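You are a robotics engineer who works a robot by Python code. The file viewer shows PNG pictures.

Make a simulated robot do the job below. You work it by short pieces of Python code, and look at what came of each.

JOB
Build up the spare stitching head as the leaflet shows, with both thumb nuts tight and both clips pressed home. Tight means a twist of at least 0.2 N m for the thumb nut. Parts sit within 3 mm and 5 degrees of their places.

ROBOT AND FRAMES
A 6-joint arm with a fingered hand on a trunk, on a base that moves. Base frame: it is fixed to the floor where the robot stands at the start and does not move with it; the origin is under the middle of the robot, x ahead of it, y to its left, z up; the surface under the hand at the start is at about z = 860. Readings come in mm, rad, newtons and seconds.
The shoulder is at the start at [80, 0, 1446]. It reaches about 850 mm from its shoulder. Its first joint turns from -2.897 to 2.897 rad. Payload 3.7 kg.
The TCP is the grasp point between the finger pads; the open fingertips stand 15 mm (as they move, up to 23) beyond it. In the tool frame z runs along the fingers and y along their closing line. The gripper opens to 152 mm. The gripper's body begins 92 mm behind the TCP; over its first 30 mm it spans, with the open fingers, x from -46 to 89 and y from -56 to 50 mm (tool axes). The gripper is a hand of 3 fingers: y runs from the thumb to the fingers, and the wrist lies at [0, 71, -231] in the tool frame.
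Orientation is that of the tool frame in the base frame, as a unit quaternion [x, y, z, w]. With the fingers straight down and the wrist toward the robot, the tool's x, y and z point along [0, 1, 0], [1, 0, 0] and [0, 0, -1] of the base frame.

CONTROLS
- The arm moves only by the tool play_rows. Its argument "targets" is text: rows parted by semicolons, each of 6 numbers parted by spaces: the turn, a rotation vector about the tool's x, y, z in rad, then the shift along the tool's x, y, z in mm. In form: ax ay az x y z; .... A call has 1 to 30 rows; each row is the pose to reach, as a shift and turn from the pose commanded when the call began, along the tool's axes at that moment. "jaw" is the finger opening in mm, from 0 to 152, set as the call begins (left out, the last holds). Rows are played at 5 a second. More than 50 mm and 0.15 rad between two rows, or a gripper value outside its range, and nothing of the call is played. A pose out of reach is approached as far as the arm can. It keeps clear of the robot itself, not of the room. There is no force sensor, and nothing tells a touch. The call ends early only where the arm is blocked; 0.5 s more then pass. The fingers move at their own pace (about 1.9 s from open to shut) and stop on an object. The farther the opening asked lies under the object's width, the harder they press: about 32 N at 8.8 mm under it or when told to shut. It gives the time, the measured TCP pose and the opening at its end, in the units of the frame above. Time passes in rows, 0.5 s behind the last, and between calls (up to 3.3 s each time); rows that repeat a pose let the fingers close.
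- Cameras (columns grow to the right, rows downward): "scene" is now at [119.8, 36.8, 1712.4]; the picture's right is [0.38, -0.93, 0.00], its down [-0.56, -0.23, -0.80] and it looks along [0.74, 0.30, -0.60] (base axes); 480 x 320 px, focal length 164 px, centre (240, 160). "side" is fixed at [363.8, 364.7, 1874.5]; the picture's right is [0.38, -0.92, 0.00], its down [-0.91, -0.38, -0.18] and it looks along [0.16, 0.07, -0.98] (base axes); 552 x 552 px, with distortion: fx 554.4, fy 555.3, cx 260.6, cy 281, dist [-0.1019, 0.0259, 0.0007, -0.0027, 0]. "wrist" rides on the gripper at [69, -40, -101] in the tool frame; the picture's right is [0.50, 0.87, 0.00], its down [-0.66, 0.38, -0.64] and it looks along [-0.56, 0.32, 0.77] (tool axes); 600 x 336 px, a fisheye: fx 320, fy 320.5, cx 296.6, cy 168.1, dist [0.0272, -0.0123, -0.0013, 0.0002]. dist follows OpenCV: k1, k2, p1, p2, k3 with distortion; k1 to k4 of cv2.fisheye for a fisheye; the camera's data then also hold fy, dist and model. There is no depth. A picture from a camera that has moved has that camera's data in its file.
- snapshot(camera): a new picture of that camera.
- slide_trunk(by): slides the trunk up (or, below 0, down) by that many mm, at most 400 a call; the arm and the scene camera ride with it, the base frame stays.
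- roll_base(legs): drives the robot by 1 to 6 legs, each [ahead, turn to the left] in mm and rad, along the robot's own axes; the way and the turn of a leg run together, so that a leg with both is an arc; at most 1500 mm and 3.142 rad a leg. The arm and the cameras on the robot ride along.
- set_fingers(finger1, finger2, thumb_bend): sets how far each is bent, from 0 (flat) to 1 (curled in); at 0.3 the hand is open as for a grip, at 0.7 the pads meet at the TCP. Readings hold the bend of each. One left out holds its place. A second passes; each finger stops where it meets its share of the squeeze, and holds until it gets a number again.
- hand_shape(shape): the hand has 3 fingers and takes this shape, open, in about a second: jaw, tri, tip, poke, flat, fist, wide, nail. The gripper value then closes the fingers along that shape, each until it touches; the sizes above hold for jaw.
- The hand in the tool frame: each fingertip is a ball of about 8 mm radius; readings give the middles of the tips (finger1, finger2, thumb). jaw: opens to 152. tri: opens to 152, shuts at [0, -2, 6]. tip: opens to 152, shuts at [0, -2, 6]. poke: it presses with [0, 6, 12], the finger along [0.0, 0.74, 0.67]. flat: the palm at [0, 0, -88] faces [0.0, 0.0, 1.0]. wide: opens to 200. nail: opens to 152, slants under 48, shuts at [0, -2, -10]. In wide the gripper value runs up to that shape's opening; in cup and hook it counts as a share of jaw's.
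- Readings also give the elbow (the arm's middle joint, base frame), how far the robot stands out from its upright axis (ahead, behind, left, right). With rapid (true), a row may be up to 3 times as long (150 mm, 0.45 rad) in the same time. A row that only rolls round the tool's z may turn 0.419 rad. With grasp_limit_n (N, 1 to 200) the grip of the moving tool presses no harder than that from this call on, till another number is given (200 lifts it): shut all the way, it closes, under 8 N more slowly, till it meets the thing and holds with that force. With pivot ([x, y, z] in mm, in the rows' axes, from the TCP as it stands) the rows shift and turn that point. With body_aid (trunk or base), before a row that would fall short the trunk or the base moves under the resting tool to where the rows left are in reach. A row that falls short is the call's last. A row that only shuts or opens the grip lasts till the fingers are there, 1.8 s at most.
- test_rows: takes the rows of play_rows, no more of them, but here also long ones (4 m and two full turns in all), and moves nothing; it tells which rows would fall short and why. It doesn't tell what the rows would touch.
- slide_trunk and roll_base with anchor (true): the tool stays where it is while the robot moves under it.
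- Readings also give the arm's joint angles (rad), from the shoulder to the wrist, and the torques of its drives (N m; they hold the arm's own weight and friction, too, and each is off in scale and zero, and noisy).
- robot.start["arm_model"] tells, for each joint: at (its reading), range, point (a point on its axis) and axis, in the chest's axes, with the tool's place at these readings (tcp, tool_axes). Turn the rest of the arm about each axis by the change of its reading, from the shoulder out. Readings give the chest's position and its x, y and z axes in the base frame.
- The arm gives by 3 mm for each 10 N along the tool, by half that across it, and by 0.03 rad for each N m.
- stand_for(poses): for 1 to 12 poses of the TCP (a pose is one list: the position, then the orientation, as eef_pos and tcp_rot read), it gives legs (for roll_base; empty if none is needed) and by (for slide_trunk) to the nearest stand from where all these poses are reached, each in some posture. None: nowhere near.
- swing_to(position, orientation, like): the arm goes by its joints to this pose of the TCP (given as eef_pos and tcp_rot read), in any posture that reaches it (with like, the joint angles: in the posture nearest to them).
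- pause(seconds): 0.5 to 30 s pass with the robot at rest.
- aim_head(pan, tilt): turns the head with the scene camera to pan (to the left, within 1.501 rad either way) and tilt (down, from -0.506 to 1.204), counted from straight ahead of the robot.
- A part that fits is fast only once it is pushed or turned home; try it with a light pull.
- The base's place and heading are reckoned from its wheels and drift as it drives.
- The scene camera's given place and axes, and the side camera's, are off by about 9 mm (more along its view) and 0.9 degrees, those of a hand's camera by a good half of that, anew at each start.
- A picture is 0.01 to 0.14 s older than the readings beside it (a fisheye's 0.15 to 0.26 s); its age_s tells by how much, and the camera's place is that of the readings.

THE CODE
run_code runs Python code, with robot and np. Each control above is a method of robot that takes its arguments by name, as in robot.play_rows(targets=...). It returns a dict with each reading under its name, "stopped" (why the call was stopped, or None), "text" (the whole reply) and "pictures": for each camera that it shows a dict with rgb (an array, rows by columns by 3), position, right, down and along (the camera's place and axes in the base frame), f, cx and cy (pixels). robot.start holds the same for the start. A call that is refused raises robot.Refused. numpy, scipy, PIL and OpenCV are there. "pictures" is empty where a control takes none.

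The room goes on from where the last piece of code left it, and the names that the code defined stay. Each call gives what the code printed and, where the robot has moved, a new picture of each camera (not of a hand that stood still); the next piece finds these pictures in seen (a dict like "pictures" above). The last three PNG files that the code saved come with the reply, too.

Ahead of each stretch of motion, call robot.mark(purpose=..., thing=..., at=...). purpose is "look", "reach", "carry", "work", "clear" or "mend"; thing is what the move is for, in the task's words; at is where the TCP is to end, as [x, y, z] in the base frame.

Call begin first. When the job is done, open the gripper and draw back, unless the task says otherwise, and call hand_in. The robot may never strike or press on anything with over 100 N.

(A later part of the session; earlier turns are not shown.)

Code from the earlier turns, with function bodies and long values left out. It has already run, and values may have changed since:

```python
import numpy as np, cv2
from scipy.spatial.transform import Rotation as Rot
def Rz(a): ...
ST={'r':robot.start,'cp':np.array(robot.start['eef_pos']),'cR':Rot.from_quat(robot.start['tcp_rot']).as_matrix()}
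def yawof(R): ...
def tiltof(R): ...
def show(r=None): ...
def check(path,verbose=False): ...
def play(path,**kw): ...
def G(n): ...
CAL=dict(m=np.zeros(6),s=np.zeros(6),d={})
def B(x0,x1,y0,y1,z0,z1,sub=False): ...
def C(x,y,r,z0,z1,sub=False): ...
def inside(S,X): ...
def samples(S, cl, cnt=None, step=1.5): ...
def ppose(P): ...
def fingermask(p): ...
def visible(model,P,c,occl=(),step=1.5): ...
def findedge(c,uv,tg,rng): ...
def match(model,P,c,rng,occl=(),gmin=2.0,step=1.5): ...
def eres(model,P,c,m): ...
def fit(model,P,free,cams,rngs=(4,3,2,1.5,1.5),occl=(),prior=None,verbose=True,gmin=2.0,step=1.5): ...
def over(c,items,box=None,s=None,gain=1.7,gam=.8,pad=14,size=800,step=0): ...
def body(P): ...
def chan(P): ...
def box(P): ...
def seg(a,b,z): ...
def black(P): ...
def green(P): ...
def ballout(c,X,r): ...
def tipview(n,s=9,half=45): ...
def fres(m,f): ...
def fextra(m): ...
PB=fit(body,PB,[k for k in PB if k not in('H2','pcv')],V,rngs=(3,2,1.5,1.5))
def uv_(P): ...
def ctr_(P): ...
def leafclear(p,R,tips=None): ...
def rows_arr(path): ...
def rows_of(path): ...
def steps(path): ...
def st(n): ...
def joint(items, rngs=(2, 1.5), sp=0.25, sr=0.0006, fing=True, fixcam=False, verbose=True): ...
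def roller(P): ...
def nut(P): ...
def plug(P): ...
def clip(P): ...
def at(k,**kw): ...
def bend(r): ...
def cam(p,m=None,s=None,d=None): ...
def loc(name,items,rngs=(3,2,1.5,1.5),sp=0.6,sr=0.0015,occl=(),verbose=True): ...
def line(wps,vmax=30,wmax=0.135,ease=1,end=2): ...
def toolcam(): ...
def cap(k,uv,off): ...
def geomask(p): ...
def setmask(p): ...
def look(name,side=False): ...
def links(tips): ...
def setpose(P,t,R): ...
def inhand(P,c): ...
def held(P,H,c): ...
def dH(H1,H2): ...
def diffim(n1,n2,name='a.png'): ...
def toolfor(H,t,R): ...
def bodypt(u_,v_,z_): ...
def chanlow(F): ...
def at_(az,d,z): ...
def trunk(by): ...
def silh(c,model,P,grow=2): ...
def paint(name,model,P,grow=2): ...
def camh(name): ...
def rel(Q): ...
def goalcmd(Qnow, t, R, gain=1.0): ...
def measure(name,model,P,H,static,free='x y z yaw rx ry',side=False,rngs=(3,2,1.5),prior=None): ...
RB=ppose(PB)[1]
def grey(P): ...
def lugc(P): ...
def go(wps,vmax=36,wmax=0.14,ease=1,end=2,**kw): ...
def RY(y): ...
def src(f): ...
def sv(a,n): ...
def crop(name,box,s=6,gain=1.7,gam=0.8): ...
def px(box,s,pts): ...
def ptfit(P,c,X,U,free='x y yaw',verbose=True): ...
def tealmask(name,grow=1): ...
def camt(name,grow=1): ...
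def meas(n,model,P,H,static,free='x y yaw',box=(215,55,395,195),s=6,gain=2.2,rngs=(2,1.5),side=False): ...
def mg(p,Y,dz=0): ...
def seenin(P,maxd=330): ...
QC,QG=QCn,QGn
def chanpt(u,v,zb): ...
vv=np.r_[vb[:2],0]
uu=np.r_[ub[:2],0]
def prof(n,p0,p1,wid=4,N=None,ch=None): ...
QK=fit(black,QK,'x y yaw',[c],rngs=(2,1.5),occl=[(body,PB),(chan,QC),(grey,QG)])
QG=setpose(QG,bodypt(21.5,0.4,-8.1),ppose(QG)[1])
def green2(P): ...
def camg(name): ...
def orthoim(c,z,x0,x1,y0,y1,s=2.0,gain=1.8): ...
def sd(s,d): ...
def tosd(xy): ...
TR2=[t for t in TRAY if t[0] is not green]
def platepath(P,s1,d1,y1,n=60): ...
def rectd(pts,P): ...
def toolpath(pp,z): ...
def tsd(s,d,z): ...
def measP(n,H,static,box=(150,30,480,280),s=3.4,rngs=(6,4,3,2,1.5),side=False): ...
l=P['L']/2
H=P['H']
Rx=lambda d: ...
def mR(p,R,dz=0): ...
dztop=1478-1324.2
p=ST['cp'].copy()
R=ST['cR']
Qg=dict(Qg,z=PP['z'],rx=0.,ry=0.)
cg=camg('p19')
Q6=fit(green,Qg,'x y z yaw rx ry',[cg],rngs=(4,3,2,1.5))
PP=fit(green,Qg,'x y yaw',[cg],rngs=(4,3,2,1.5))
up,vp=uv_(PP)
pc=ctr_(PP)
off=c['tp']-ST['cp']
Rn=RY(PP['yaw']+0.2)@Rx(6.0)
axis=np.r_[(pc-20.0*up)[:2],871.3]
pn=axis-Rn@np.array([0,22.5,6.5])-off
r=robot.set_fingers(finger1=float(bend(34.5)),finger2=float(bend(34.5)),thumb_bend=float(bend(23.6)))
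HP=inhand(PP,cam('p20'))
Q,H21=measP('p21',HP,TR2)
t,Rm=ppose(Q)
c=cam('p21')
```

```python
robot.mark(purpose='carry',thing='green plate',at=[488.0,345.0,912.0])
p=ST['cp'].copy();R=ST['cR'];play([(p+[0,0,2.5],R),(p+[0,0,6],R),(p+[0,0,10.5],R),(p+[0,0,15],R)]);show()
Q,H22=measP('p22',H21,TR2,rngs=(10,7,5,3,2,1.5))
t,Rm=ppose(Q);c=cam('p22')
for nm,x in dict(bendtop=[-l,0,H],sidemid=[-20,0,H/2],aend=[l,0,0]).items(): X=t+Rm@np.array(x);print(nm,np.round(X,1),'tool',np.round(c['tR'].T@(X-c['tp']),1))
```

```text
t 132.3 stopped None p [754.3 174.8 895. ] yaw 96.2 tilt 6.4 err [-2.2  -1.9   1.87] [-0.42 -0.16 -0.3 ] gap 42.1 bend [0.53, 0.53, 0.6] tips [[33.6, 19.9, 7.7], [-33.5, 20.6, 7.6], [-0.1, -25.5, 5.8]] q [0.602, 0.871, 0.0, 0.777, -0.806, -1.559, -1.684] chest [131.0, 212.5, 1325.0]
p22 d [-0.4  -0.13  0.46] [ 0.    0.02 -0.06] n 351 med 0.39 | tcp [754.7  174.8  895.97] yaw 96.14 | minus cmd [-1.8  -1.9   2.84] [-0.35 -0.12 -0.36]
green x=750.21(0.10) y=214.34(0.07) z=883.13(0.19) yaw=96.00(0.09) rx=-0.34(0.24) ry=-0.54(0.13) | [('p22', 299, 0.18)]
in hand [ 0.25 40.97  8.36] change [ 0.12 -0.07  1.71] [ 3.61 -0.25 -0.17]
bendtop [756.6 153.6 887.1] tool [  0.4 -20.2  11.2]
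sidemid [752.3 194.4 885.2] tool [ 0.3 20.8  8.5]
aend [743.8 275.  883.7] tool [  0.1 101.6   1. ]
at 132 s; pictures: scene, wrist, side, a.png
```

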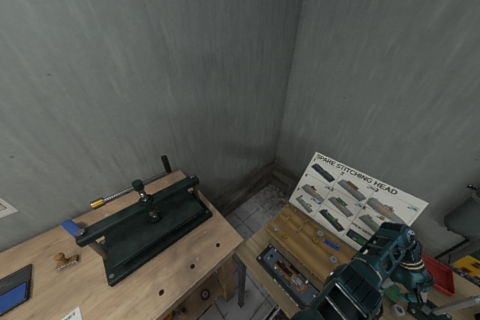

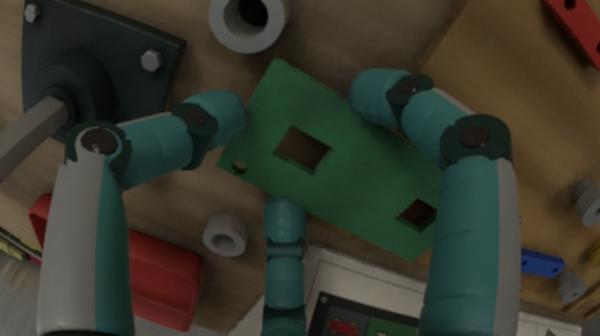

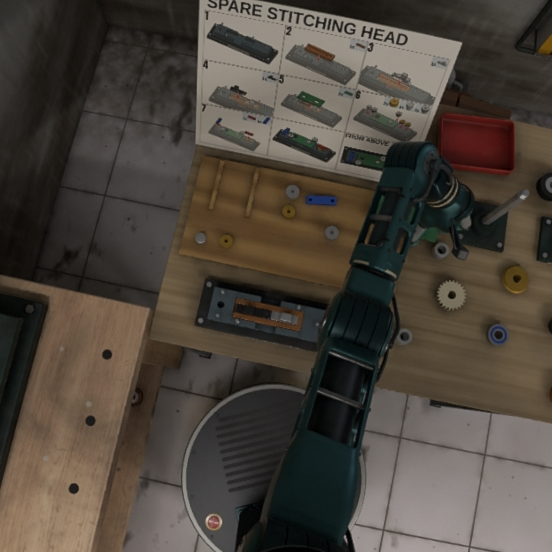

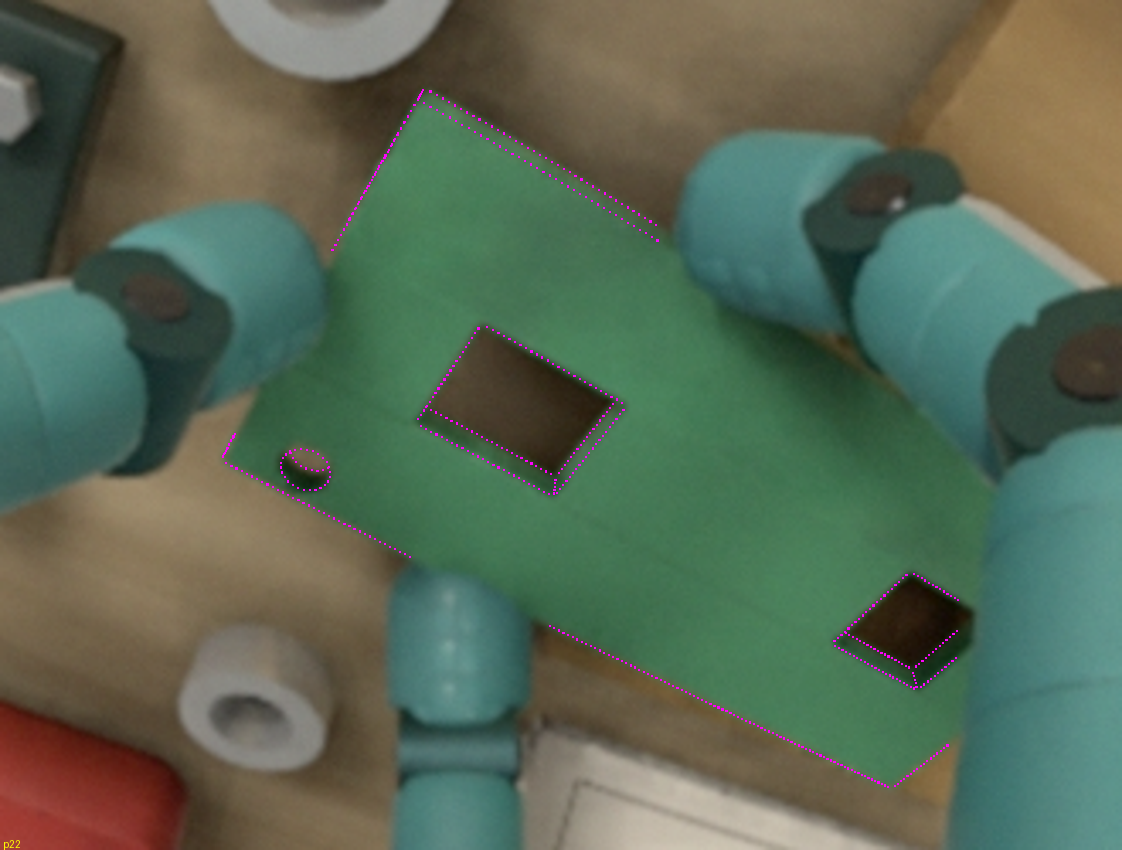

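```python
Q,H23=measP('p23',H22,TR2,rngs=(3,2,1.5))
hm=(PP['hu']-PP['hu2'])/2;RP=RB@Rz(np.pi);print(hm,PP['hu'],PP['hu2'],PP['hv'],PB['s1u'],PB['s2u'],PB['sv'])
tP=bodypt(hm+0.04,0,0);pPl,RPl=toolfor(H23,tP,RP);print(pPl,yawof(RPl),tiltof(RPl))
for z in(20,23,26,30): print(z,mR(pPl+[0,0,z],RPl,dztop))
for f in(0.3,0.5,0.6,0.7,0.8):
    x=ST['cp']*(1-f)+pPl*f;x[2]=938;print(f,x,mR(x,RPl,45),mR(x,RPl,dztop))
```

```text
p23 d [-0.34 -0.05  0.61] [ 0.02  0.02 -0.04] n 357 med 0.39 | tcp [754.75 174.89 896.12] yaw 96.15 | minus cmd [-1.74 -1.82  2.99] [-0.33 -0.12 -0.34]
green x=750.25(0.10) y=214.43(0.06) z=883.31(0.17) yaw=96.02(0.09) rx=-0.32(0.23) ry=-0.53(0.12) | [('p23', 302, 0.15)]
in hand [ 0.25 40.98  8.34] change [ 0.    0.01 -0.02] [0.02 0.02 0.01]
0.2531342100438465 50.86561796336998 50.359349543282285 23.632123328508335 -50.61747213307204 50.69798237965291 23.875100068221112
[487.95 348.68 909.55] 100.69396043799128 6.876649484690328
20 0.026
23 0.018
26 0.011
30 0.0
0.3 [675.93 228.3  938.  ] 0.221 0.498
0.5 [622.22 262.69 938.  ] 0.086 0.344
0.6 [595.37 279.89 938.  ] 0.022 0.275
0.7 [568.51 297.09 938.  ] -0.042 0.208
0.8 [541.66 314.29 938.  ] -0.106 0.141
at 132 s; pictures: a.png
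```

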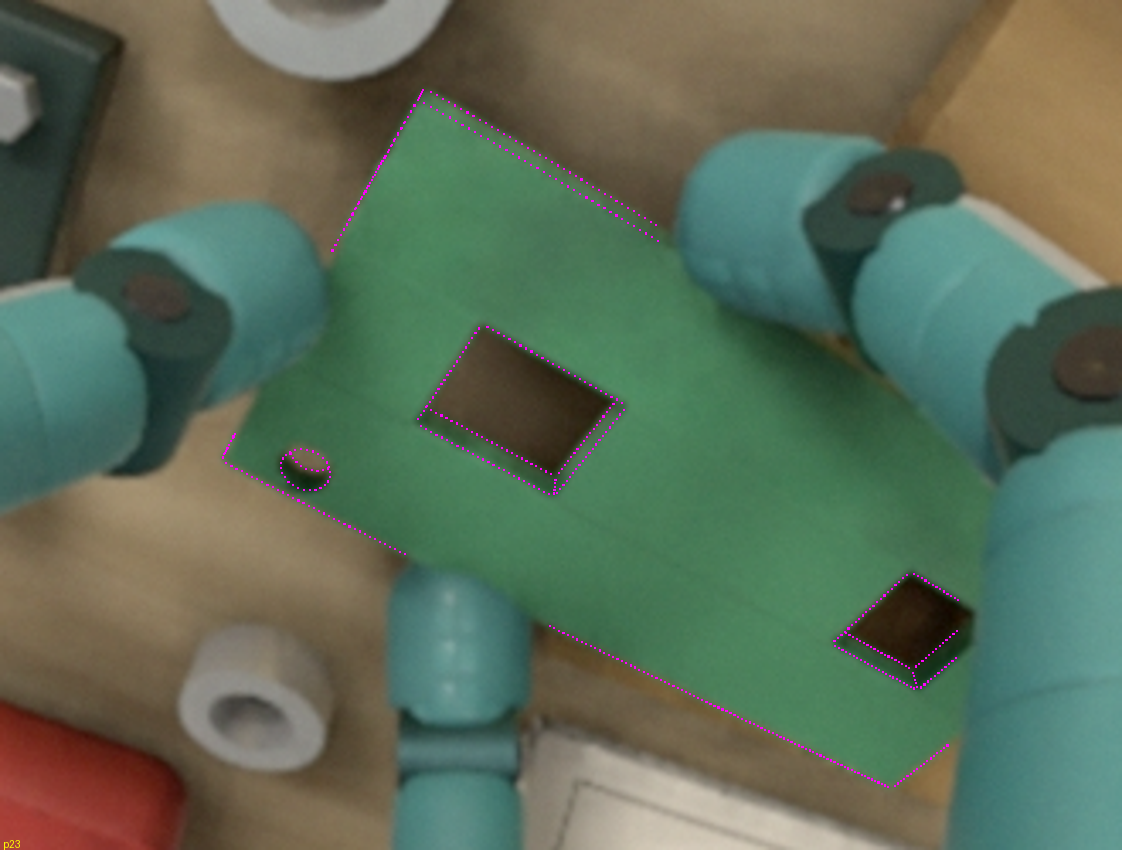

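```python
HP=H23
trunk(44);show()
mid=np.array([632.,268.,937.]);Rmid=Rz(np.radians(7))@RPl
print(check(line([(mid,Rmid)],vmax=26,ease=2,end=2)))
go([(mid,Rmid)],vmax=26,ease=2,end=2)
up_left=1478-ST['r']['chest position'][2];print(up_left)
r=robot.slide_trunk(by=float(up_left),anchor=True);ST['r']=r;show()
look('p24');c=cam('p24');Q=fit(green,held(PP,HP,c),'x y z yaw rx ry',[camg('p24')],rngs=(4,3,2,1.5));Hn=inhand(Q,c);print(Hn[0]-HP[0],np.degrees(Rot.from_matrix(Hn[1]@HP[1].T).as_rotvec()))
sv(over(camg('p24'),[(green,Q)],box=(150,30,480,280),s=3.4),'a.png')
```

```text
t 133.4 stopped None p [753.2 175.9 938. ] yaw 96.2 tilt 6.4 err [-3.3  -0.8   0.87] [-0.42 -0.16 -0.3 ] gap 42.1 bend [0.53, 0.53, 0.6] tips [[33.6, 19.9, 7.7], [-33.5, 20.6, 7.6], [-0.1, -25.5, 5.8]] q [0.6, 0.869, 0.0, 0.784, -0.806, -1.564, -1.689] chest [131.6, 212.5, 1367.5]
0.15931270623082794
t 135.5 stopped None p [629.6 269.  940.1] yaw 107.6 tilt 7.1 err [-2.4  1.   3.1] [-0.13 -0.23 -0.03] gap 42.1 bend [0.53, 0.53, 0.6] tips [[33.6, 19.9, 7.7], [-33.5, 20.6, 7.6], [-0.1, -25.5, 5.8]] q [0.374, 0.414, 0.0, 1.648, -0.866, -1.857, -1.977] chest [131.4, 213.0, 1367.0]
111.0
t 137.7 stopped None p [630.8 266.7 938.6] yaw 107.5 tilt 6.8 err [-1.2 -1.3  1.6] [ 0.05  0.13 -0.18] gap 42.1 bend [0.53, 0.53, 0.6] tips [[33.6, 19.9, 7.7], [-33.5, 20.6, 7.6], [-0.2, -26.4, 6.6]] q [0.377, 0.365, 0.0, 1.3, -0.817, -1.595, -1.686] chest [130.5, 213.1, 1476.4]
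green x=618.84(0.12) y=305.72(0.08) z=925.00(0.22) yaw=107.60(0.11) rx=-0.07(0.26) ry=0.92(0.16) | [('p24', 312, 0.29)]
[-0.38  0.38  1.34] [ 1.03 -0.2  -0.22]
at 138 s; pictures: scene, wrist, side, a.png
```

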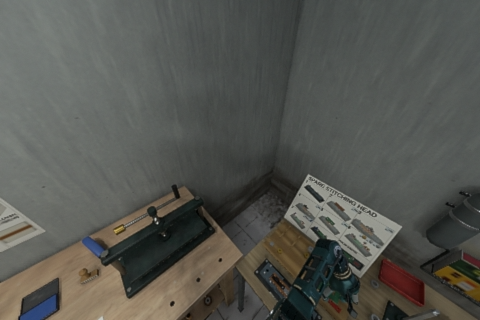

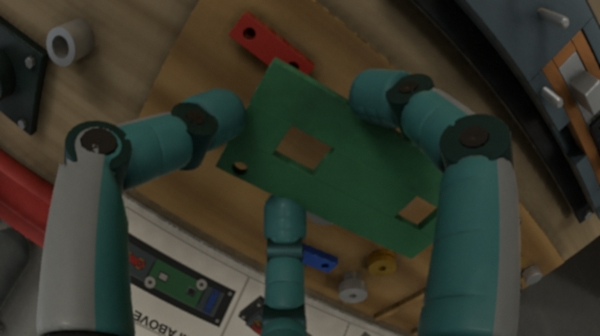

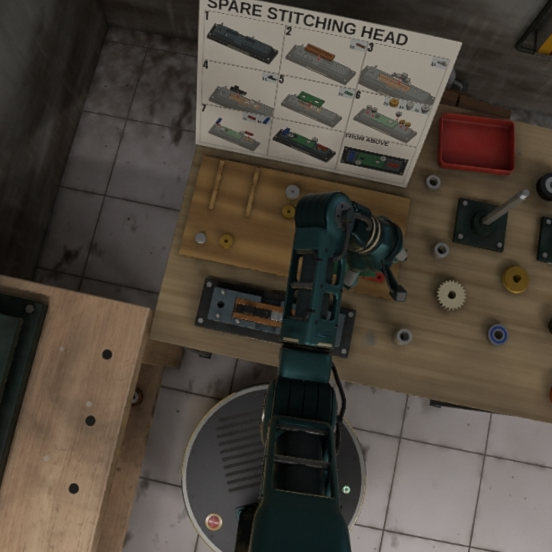

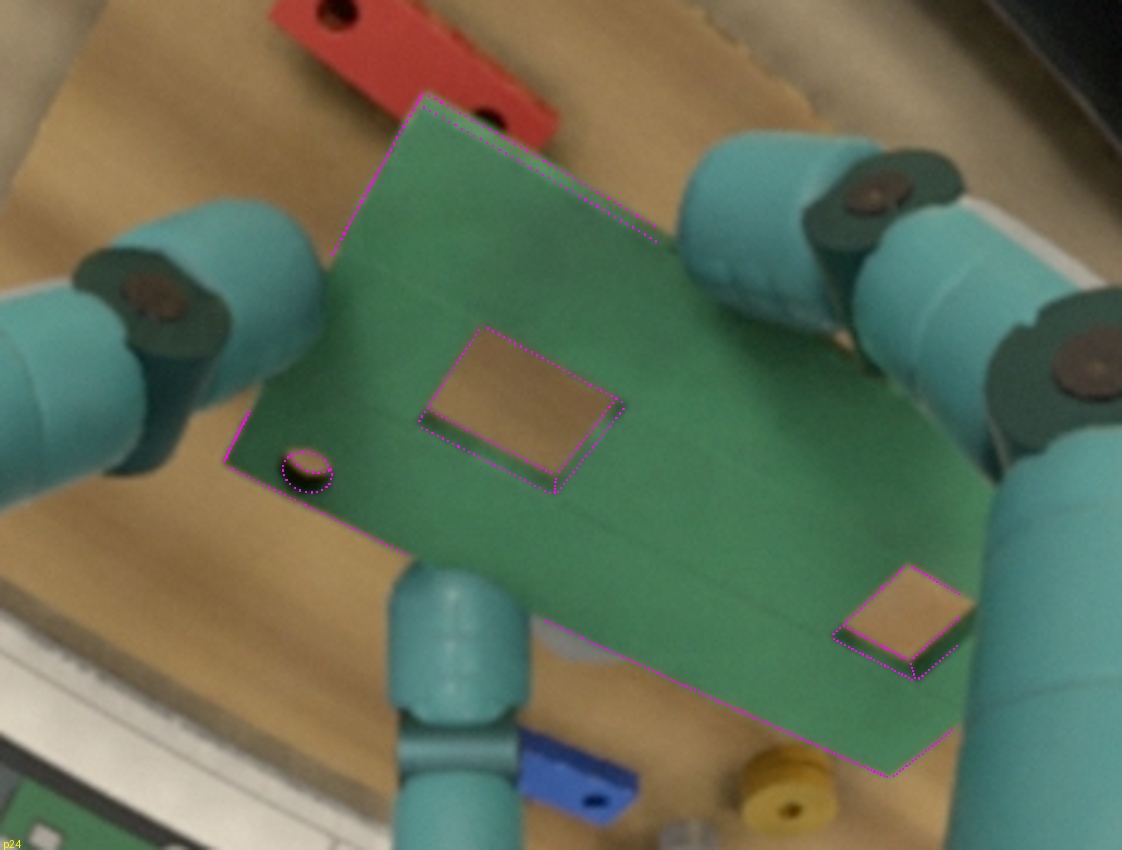

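```python
HP=Hn;pPl,RPl=toolfor(HP,tP,RP);print(pPl,tiltof(RPl))
err=np.array([-1.2,-0.8,0.8])
wps=[(pPl+8*uu+62*vv+[0,0,28],Rz(np.radians(5))@RPl),(pPl+18*vv+[0,0,26]-err,Rz(np.radians(1.5))@RPl),(pPl+[0,0,22.5]-err,RPl)]
path=line(wps,vmax=24,ease=2,end=3);print(len(path),check(path))
go(wps,vmax=24,ease=2,end=3)
STAT=[(body,PB),(chan,QC),(grey,QG),(black,QK)]
Q,H25=measP('p25',HP,STAT,box=(120,0,520,300),s=3,rngs=(3,2,1.5),side=True)
def holes(Q):
    t,Rm=ppose(Q);tb,Rb=ppose(PB)
    for nm,x,s_ in[('st1',[Q['hu'],Q['hv'],0],[PB['s1u'],-PB['sv'],0]),('st2',[-Q['hu2'],-Q['hv'],0],[PB['s2u'],PB['sv'],0])]: print(nm,'hole minus stud',np.round(Rb.T@(t+Rm@np.array(x)-tb)-s_,2))
    print('tilt',np.round(np.degrees(np.arcsin((Rb.T@Rm)[2,:2])),2))
holes(Q)
```

```text
[487.54 348.13 910.21] 5.862612541271345
11 0.018003776796967186
t 140.2 stopped None p [487.2 348.3 934.5] yaw 100.4 tilt 6.1 err [-1.54 -0.63  2.59] [-0.22 -0.02 -0.1 ] gap 42.1 bend [0.53, 0.53, 0.6] tips [[33.6, 19.9, 7.7], [-33.5, 20.6, 7.6], [-0.2, -26.4, 6.6]] q [0.038, 0.096, 0.0, 1.67, -0.813, -2.002, -1.436] chest [130.0, 213.0, 1476.4]
p25 d [-0.24  0.09 -0.04] [-0.01  0.   -0.01] n 274 med 0.27 | tcp [487.59 348.01 934.94] yaw 100.37 | minus cmd [-1.16 -0.92  3.03] [-0.29  0.07 -0.11]
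green x=479.88(0.10) y=386.95(0.09) z=921.37(0.19) yaw=100.23(0.10) rx=0.67(0.24) ry=1.24(0.14) | [('p25', 309, 0.21)]
in hand [ 0.48 40.92  9.26] change [ 0.61 -0.44 -0.41] [0.96 0.56 0.12]
st1 hole minus stud [ 0.52 -0.05 24.18]
st2 hole minus stud [ 0.64 -1.03 25.81]
tilt [-1.24  0.67]
at 140 s; pictures: scene, wrist, side, a.png
```

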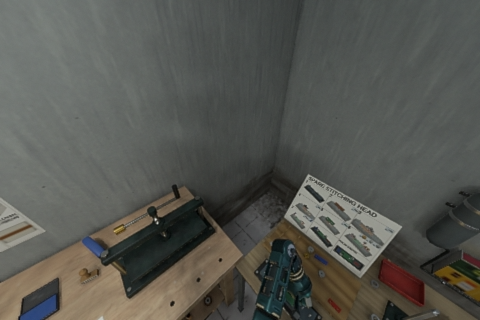

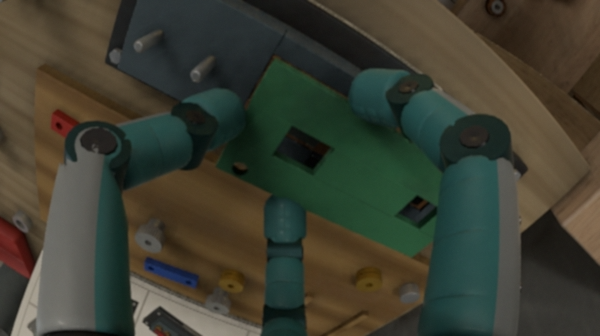

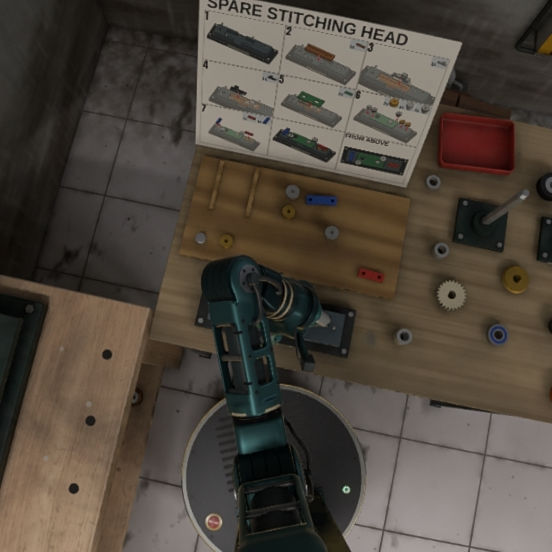

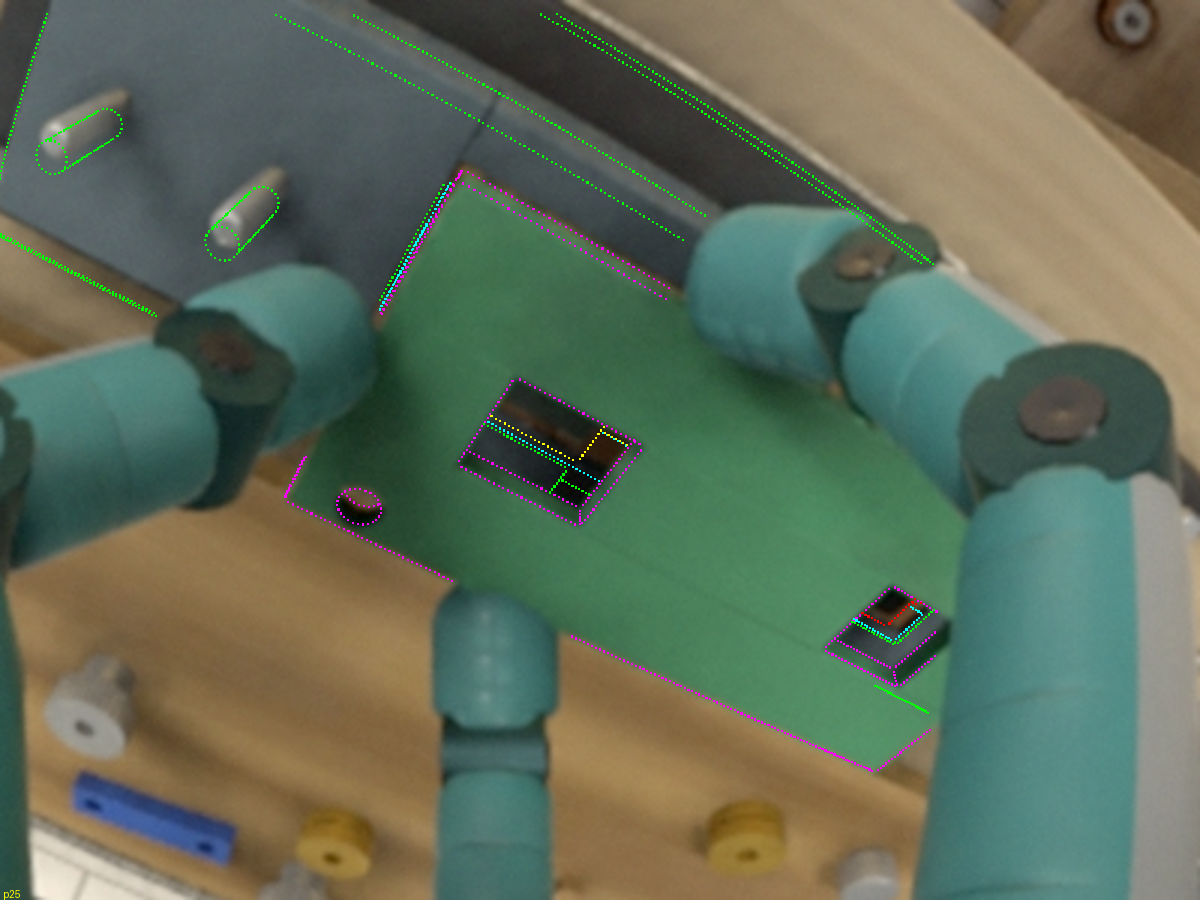

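```python
CAL['d'].pop('p25',None);paint('p25',green,Q,4)
c=loc('p25',[(body,PB)]+TR2,rngs=(9,7,5,3,2,1.5),sp=3,sr=0.006)
Q=fit(green,held(PP,H25,c),'x y z yaw rx ry',[camg('p25')],rngs=(2,1.5));holes(Q)
sv(over(cam('p25'),[(body,PB)]+TR2,box=(0,0,600,336),s=2.4),'a.png')
sv(over(cam('p25_s'),[(body,PB)]+TR2,box=(170,140,420,370),s=4),'b.png')
print(ST['r']['text'])
```

```text
p25 d [2.01 1.13 1.11] [-0.06 -0.39  0.19] n 1335 med 0.27 | tcp [489.83 349.05 936.09] yaw 100.53 | minus cmd [1.09 0.12 4.17] [-0.34 -0.32  0.09]
green x=482.06(0.10) y=387.93(0.09) z=922.48(0.19) yaw=100.41(0.10) rx=0.32(0.24) ry=1.38(0.14) | [('p25', 305, 0.21)]
st1 hole minus stud [ 0.04  2.12 25.01]
st2 hole minus stud [ 0.01  1.45 27.19]
tilt [-1.38  0.32]
time_s: 140.2
eef_pos: [487.2, 348.3, 934.5]
tcp_rot: [-0.09, 0.994, -0.053, 0.001]
finger_gap: 42.1
shape: fingers
bend: [0.53, 0.53, 0.6]
fingertips: [[33.6, 19.9, 7.7], [-33.5, 20.6, 7.6], [-0.2, -26.4, 6.6]]
joint angles: [0.038, 0.096, 0.0, 1.67, -0.813, -2.002, -1.436]
joint torques: [-0.34, 8.9, -0.72, 5.08, -0.57, -0.1, -0.04]
elbow: [248.6, 294.9, 1141.9]
joints allow a turn about the tool's z of: [0.0, -1.571]
trunk travel left (down, up): [-839.0, 1.0]
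robot x, y, heading: [130.6, 211.7, 0.621]
stands out: [462.0, 268.0, 304.0, 304.0]
chest position: [130.0, 213.0, 1476.4]
chest axes: [[0.8123, 0.5833, 0.0], [-0.5833, 0.8123, 0.0], [0.0, 0.0, 1.0]]
head pan, tilt: [0.389, 0.649]
at 140 s; pictures: a.png, b.png
```

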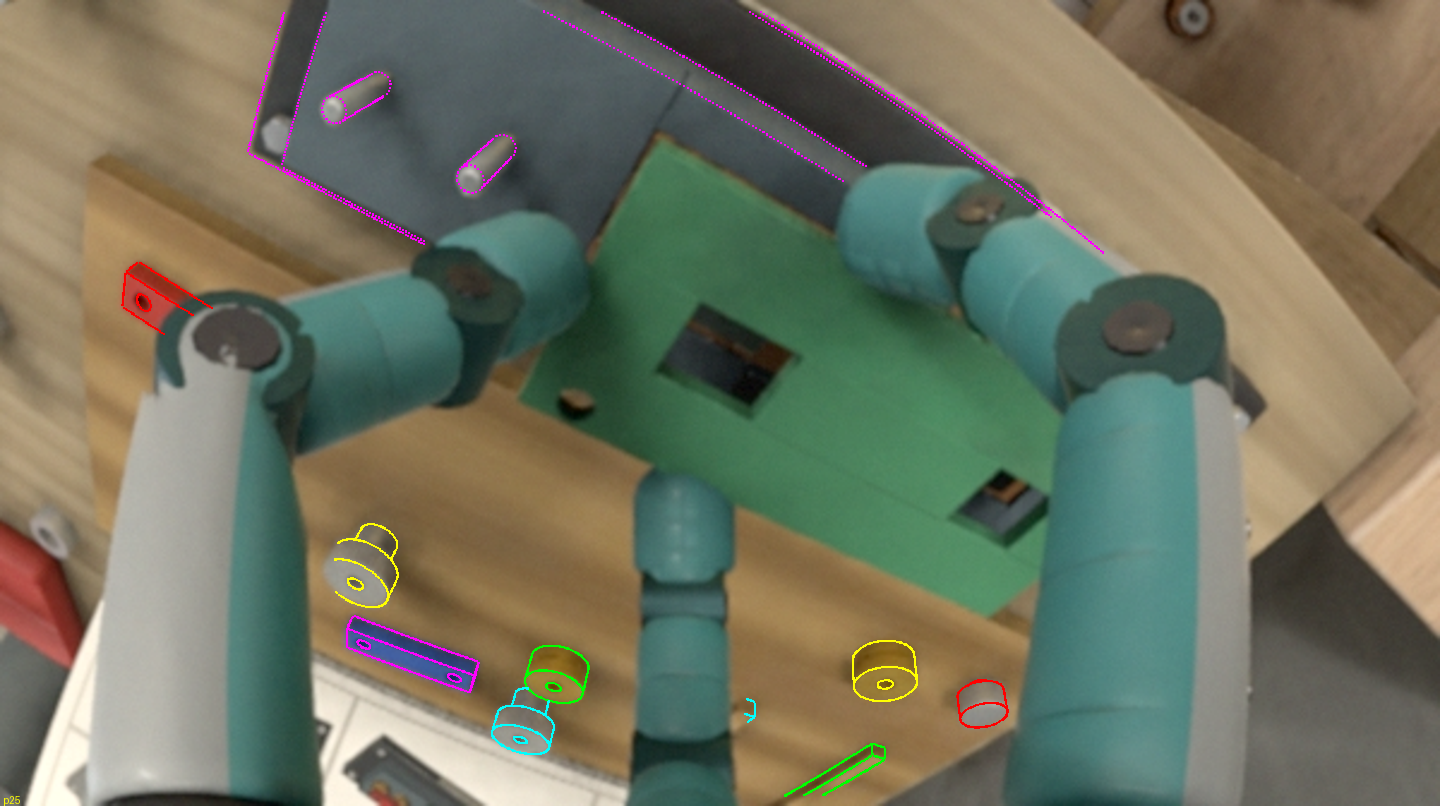

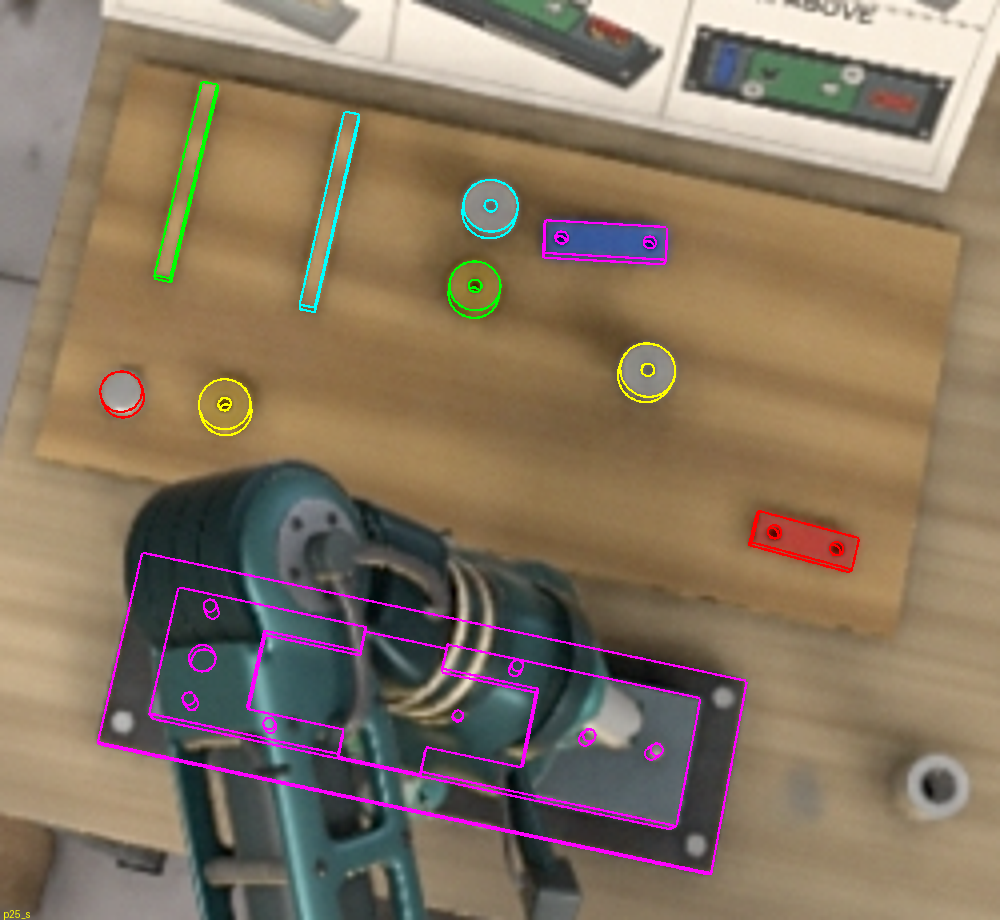

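```python
def locw(n,items,**k):
    CAL['d'].pop(n,None);return loc(n,items,rngs=(8,6,4,3,2,1.5),sp=2.0,sr=0.004,**k)
def measP(n,H,static,box=(120,0,520,300),s=3,rngs=(3,2,1.5),side=False):
    look(n,side);c=cam(n);Q=fit(green,held(PP,H,c),'x y z yaw rx ry',[camg(n)],rngs=rngs,verbose=False);Hn=inhand(Q,c)
    paint(n,green,Q,4);c=locw(n,static);Q=held(PP,Hn,c);print('in hand',Hn[0],'change',Hn[0]-H[0],np.degrees(Rot.from_matrix(Hn[1]@H[1].T).as_rotvec()));holes(Q)
    sv(over(camg(n),[(green,Q)]+list(static),box=box,s=s),'a.png');return Q,Hn
HP=inhand(Q,cam('p25'))
Ry_=lambda d:Rot.from_rotvec([0,np.radians(d),0]).as_matrix()
RPt=Rz(np.radians(0.1))@RP@Ry_(0.6)
p,R=goalcmd(Q,tP+[0,0,19.0],RPt);print(p-ST['cp'],mR(p,R))
go([(p,R)],vmax=4.5,ease=0,end=0)
Q,HP=measP('p26',HP,[(body,PB)]+TR2)
```

```text
[-1.64 -0.41 -7.65] 0.045
t 141.1 stopped None p [484.3 350.5 926.6] yaw 100.5 tilt 5.2 err [-2.8   1.98  2.33] [-0.11  0.13 -0.2 ] gap 42.3 bend [0.53, 0.53, 0.6] tips [[33.6, 19.9, 7.7], [-33.5, 20.6, 7.6], [-0.2, -26.4, 6.6]] q [0.042, 0.084, 0.0, 1.662, -0.789, -1.979, -1.412] chest [130.2, 213.0, 1476.5]
p26 d [-1.09 -0.12  1.43] [-0.06 -0.06 -0.2 ] n 1202 med 0.23 | tcp [484.47 348.61 926.83] yaw 100.23 | minus cmd [-2.63  0.1   2.57] [-0.11  0.13 -0.44]
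in hand [ 0.2  41.08  9.09] change [-0.31  0.19 -0.13] [-0.78 -0.48  0.13]
st1 hole minus stud [-1.14 -2.36 18.11]
st2 hole minus stud [-0.82 -3.75 17.32]
tilt [ 0.48 -0.08]
at 141 s; pictures: scene, wrist, side, a.png
```

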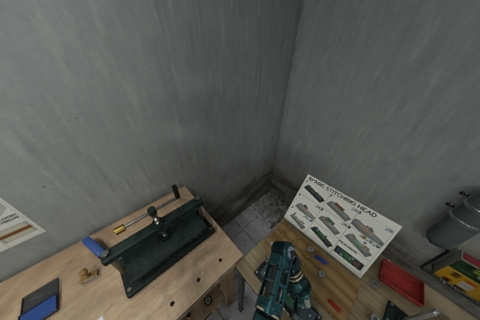

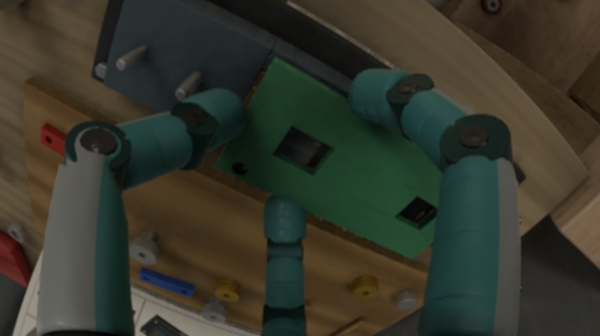

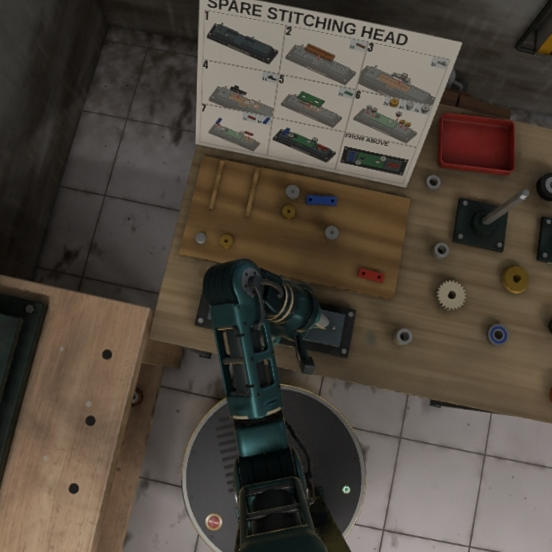

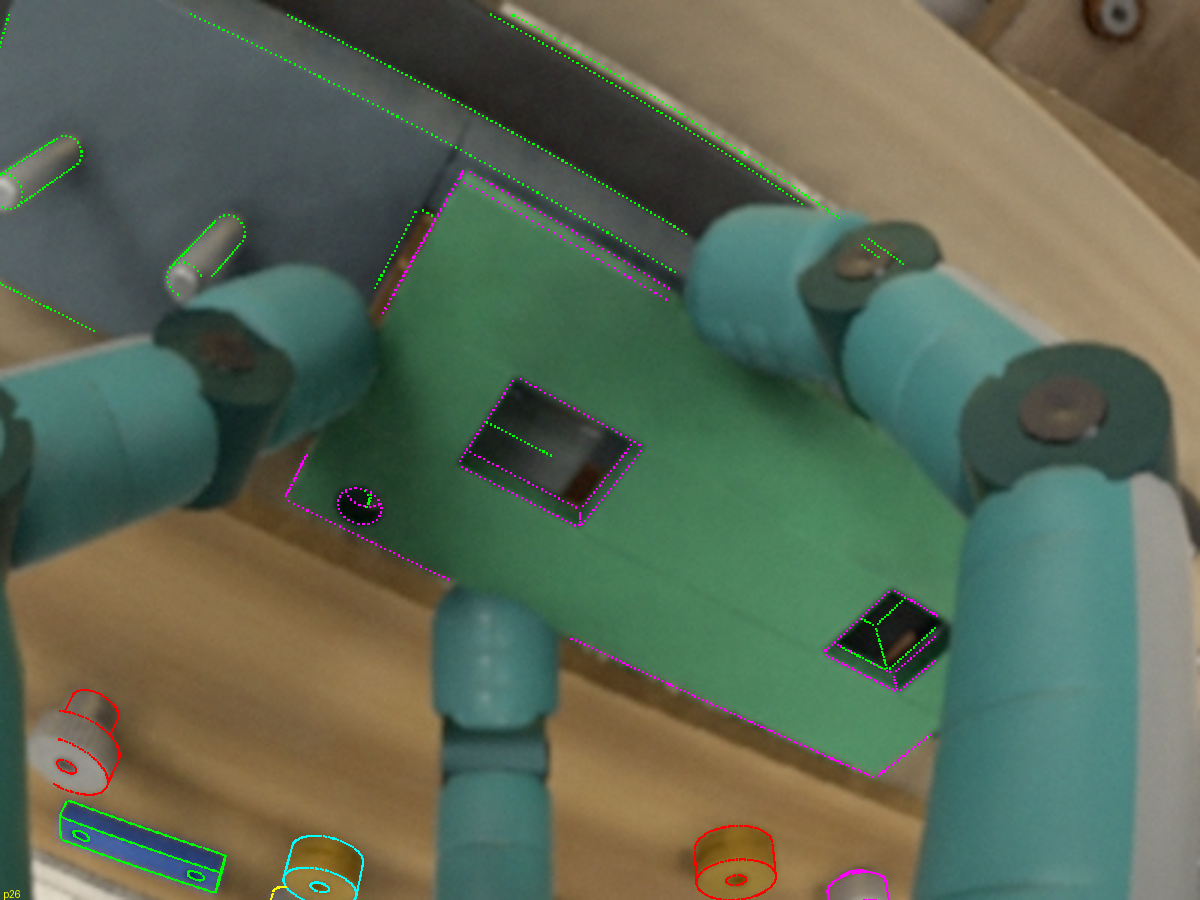

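```python
t0_,R0_=ppose(Q);dR=Rz(np.radians(0.55));tgt=np.r_[tP[:2],t0_[2]+0.4]
p=tgt+dR@(ST['cp']-t0_);R=dR@ST['cR'];print(p-ST['cp'],mR(p,R))
p0=ST['cp'];play([((p0+p)/2,R),(p,R)]);show()
Q,HP=measP('p27',HP,[(body,PB)]+TR2);sv(crop('p27',(210,110,360,200),7,2.5),'b.png')
```

```text
[ 3.56 -0.31  0.4 ] 0.056
t 142.0 stopped None p [489.3 348.5 927.5] yaw 101.0 tilt 5.3 err [-1.37  0.29  2.83] [-0.24  0.15 -0.17] gap 43.2 bend [0.53, 0.53, 0.61] tips [[34.9, 20.3, 7.4], [-35.2, 19.8, 7.0], [0.4, -25.7, 7.6]] q [0.047, 0.091, 0.0, 1.655, -0.792, -1.969, -1.426] chest [130.3, 213.3, 1476.4]
p27 d [-0.2  -0.28  0.21] [-0.04 -0.05 -0.15] n 1244 med 0.25 | tcp [488.81 348.63 927.61] yaw 100.82 | minus cmd [-1.86  0.43  2.94] [-0.25  0.22 -0.4 ]
in hand [ 0.25 41.13  9.62] change [0.05 0.05 0.53] [ 1.13  0.11 -0.01]
st1 hole minus stud [-0.1   0.9  17.26]
st2 hole minus stud [-0.27  0.55 18.49]
tilt [-0.76  0.14]
at 142 s; pictures: scene, wrist, side, a.png, b.png
```

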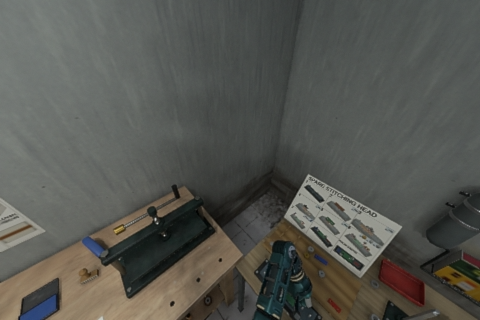

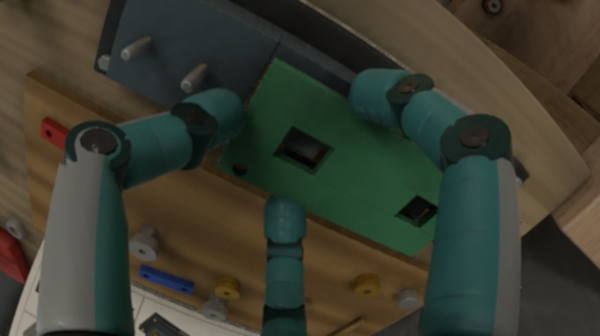

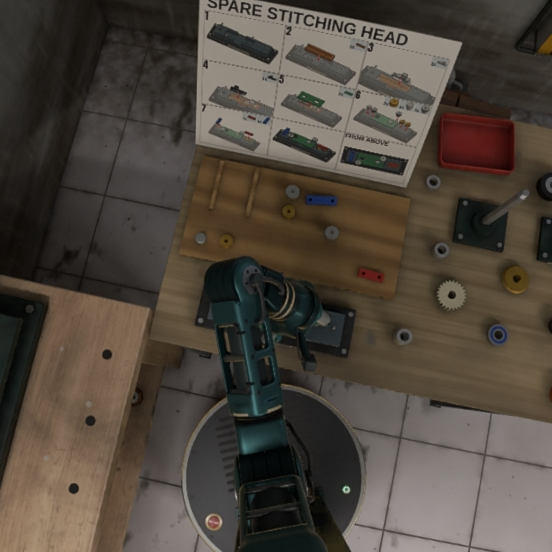

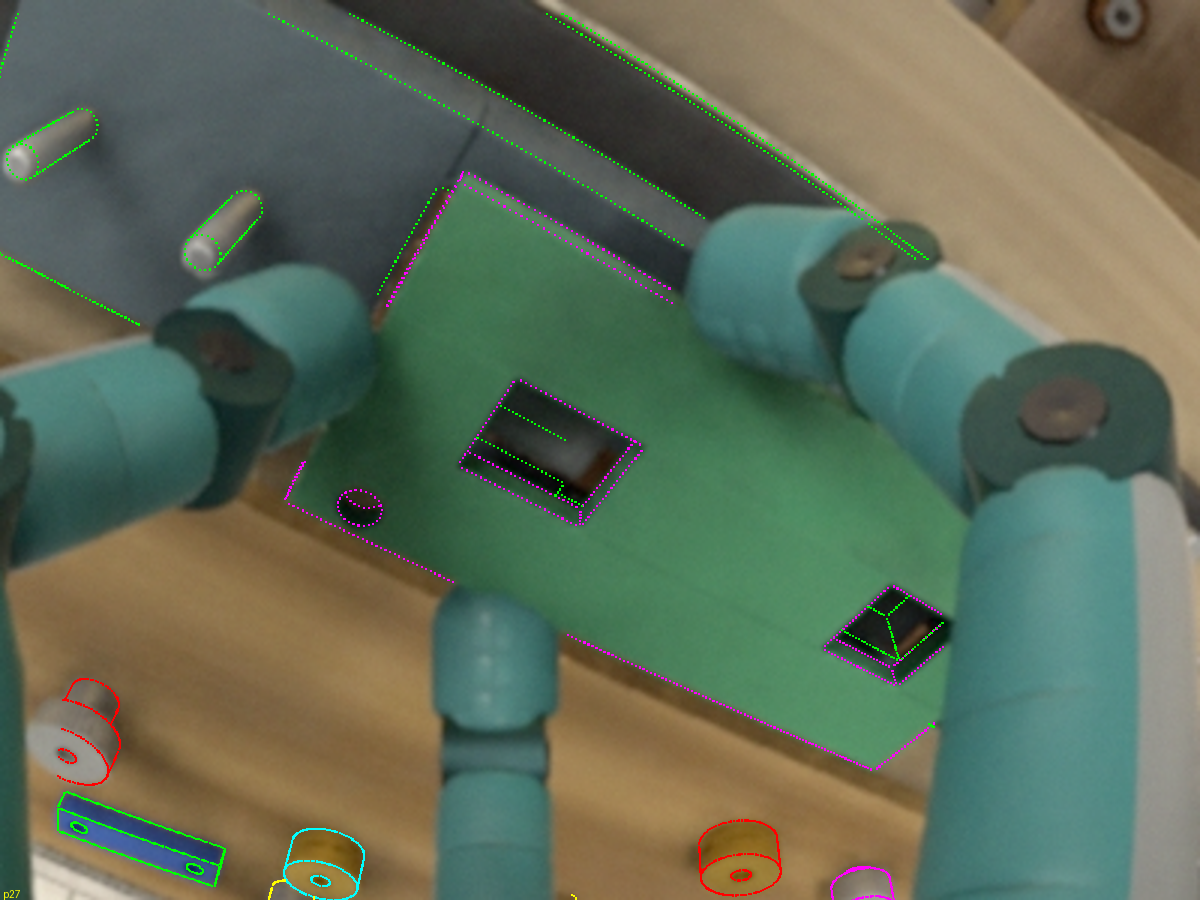

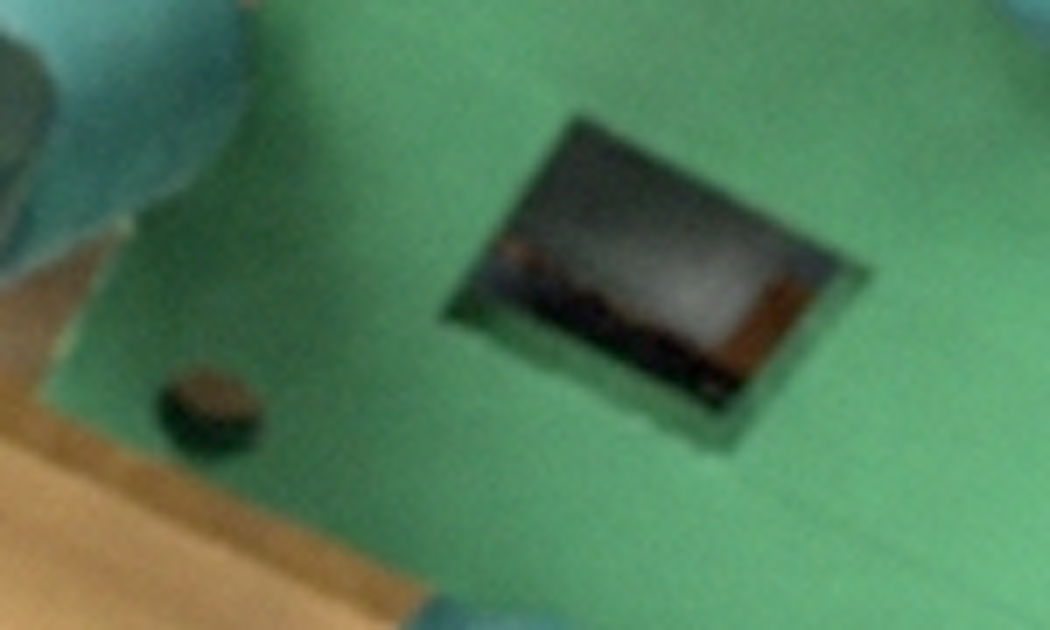

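```python
p0=ST['cp'].copy();R=ST['cR'];d=-0.35*vv+0.15*uu
play([(p0+d+[0,0,-1.5],R),(p0+d+[0,0,-3.2],R),(p0+d+[0,0,-5],R)]);show()
Q,HP=measP('p28',HP,[(body,PB)]+TR2,rngs=(5,3,2,1.5));sv(crop('p28',(210,110,460,260),5,2.5),'b.png')
```

```text
t 142.9 stopped None p [487.8 349.7 923.1] yaw 100.9 tilt 5.3 err [-2.55  1.7   3.43] [-0.24  0.14 -0.29] gap 42.4 bend [0.53, 0.54, 0.62] tips [[35.5, 20.2, 5.8], [-33.4, 19.6, 7.0], [0.4, -25.7, 7.6]] q [0.047, 0.089, 0.0, 1.639, -0.787, -1.958, -1.41] chest [130.2, 213.3, 1476.4]
p28 d [-0.78  1.09  1.54] [-0.03 -0.03 -0.05] n 1198 med 0.25 | tcp [488.06 348.46 923.47] yaw 100.71 | minus cmd [-2.29  0.46  3.8 ] [-0.21  0.14 -0.5 ]
in hand [-0.86 42.06  9.19] change [-1.11  0.92 -0.43] [ 1.08 -2.18  1.06]
st1 hole minus stud [-1.4   2.23 11.58]
st2 hole minus stud [-0.84  0.07 16.58]
tilt [-1.79 -2.22]
at 143 s; pictures: scene, wrist, side, a.png, b.png
```

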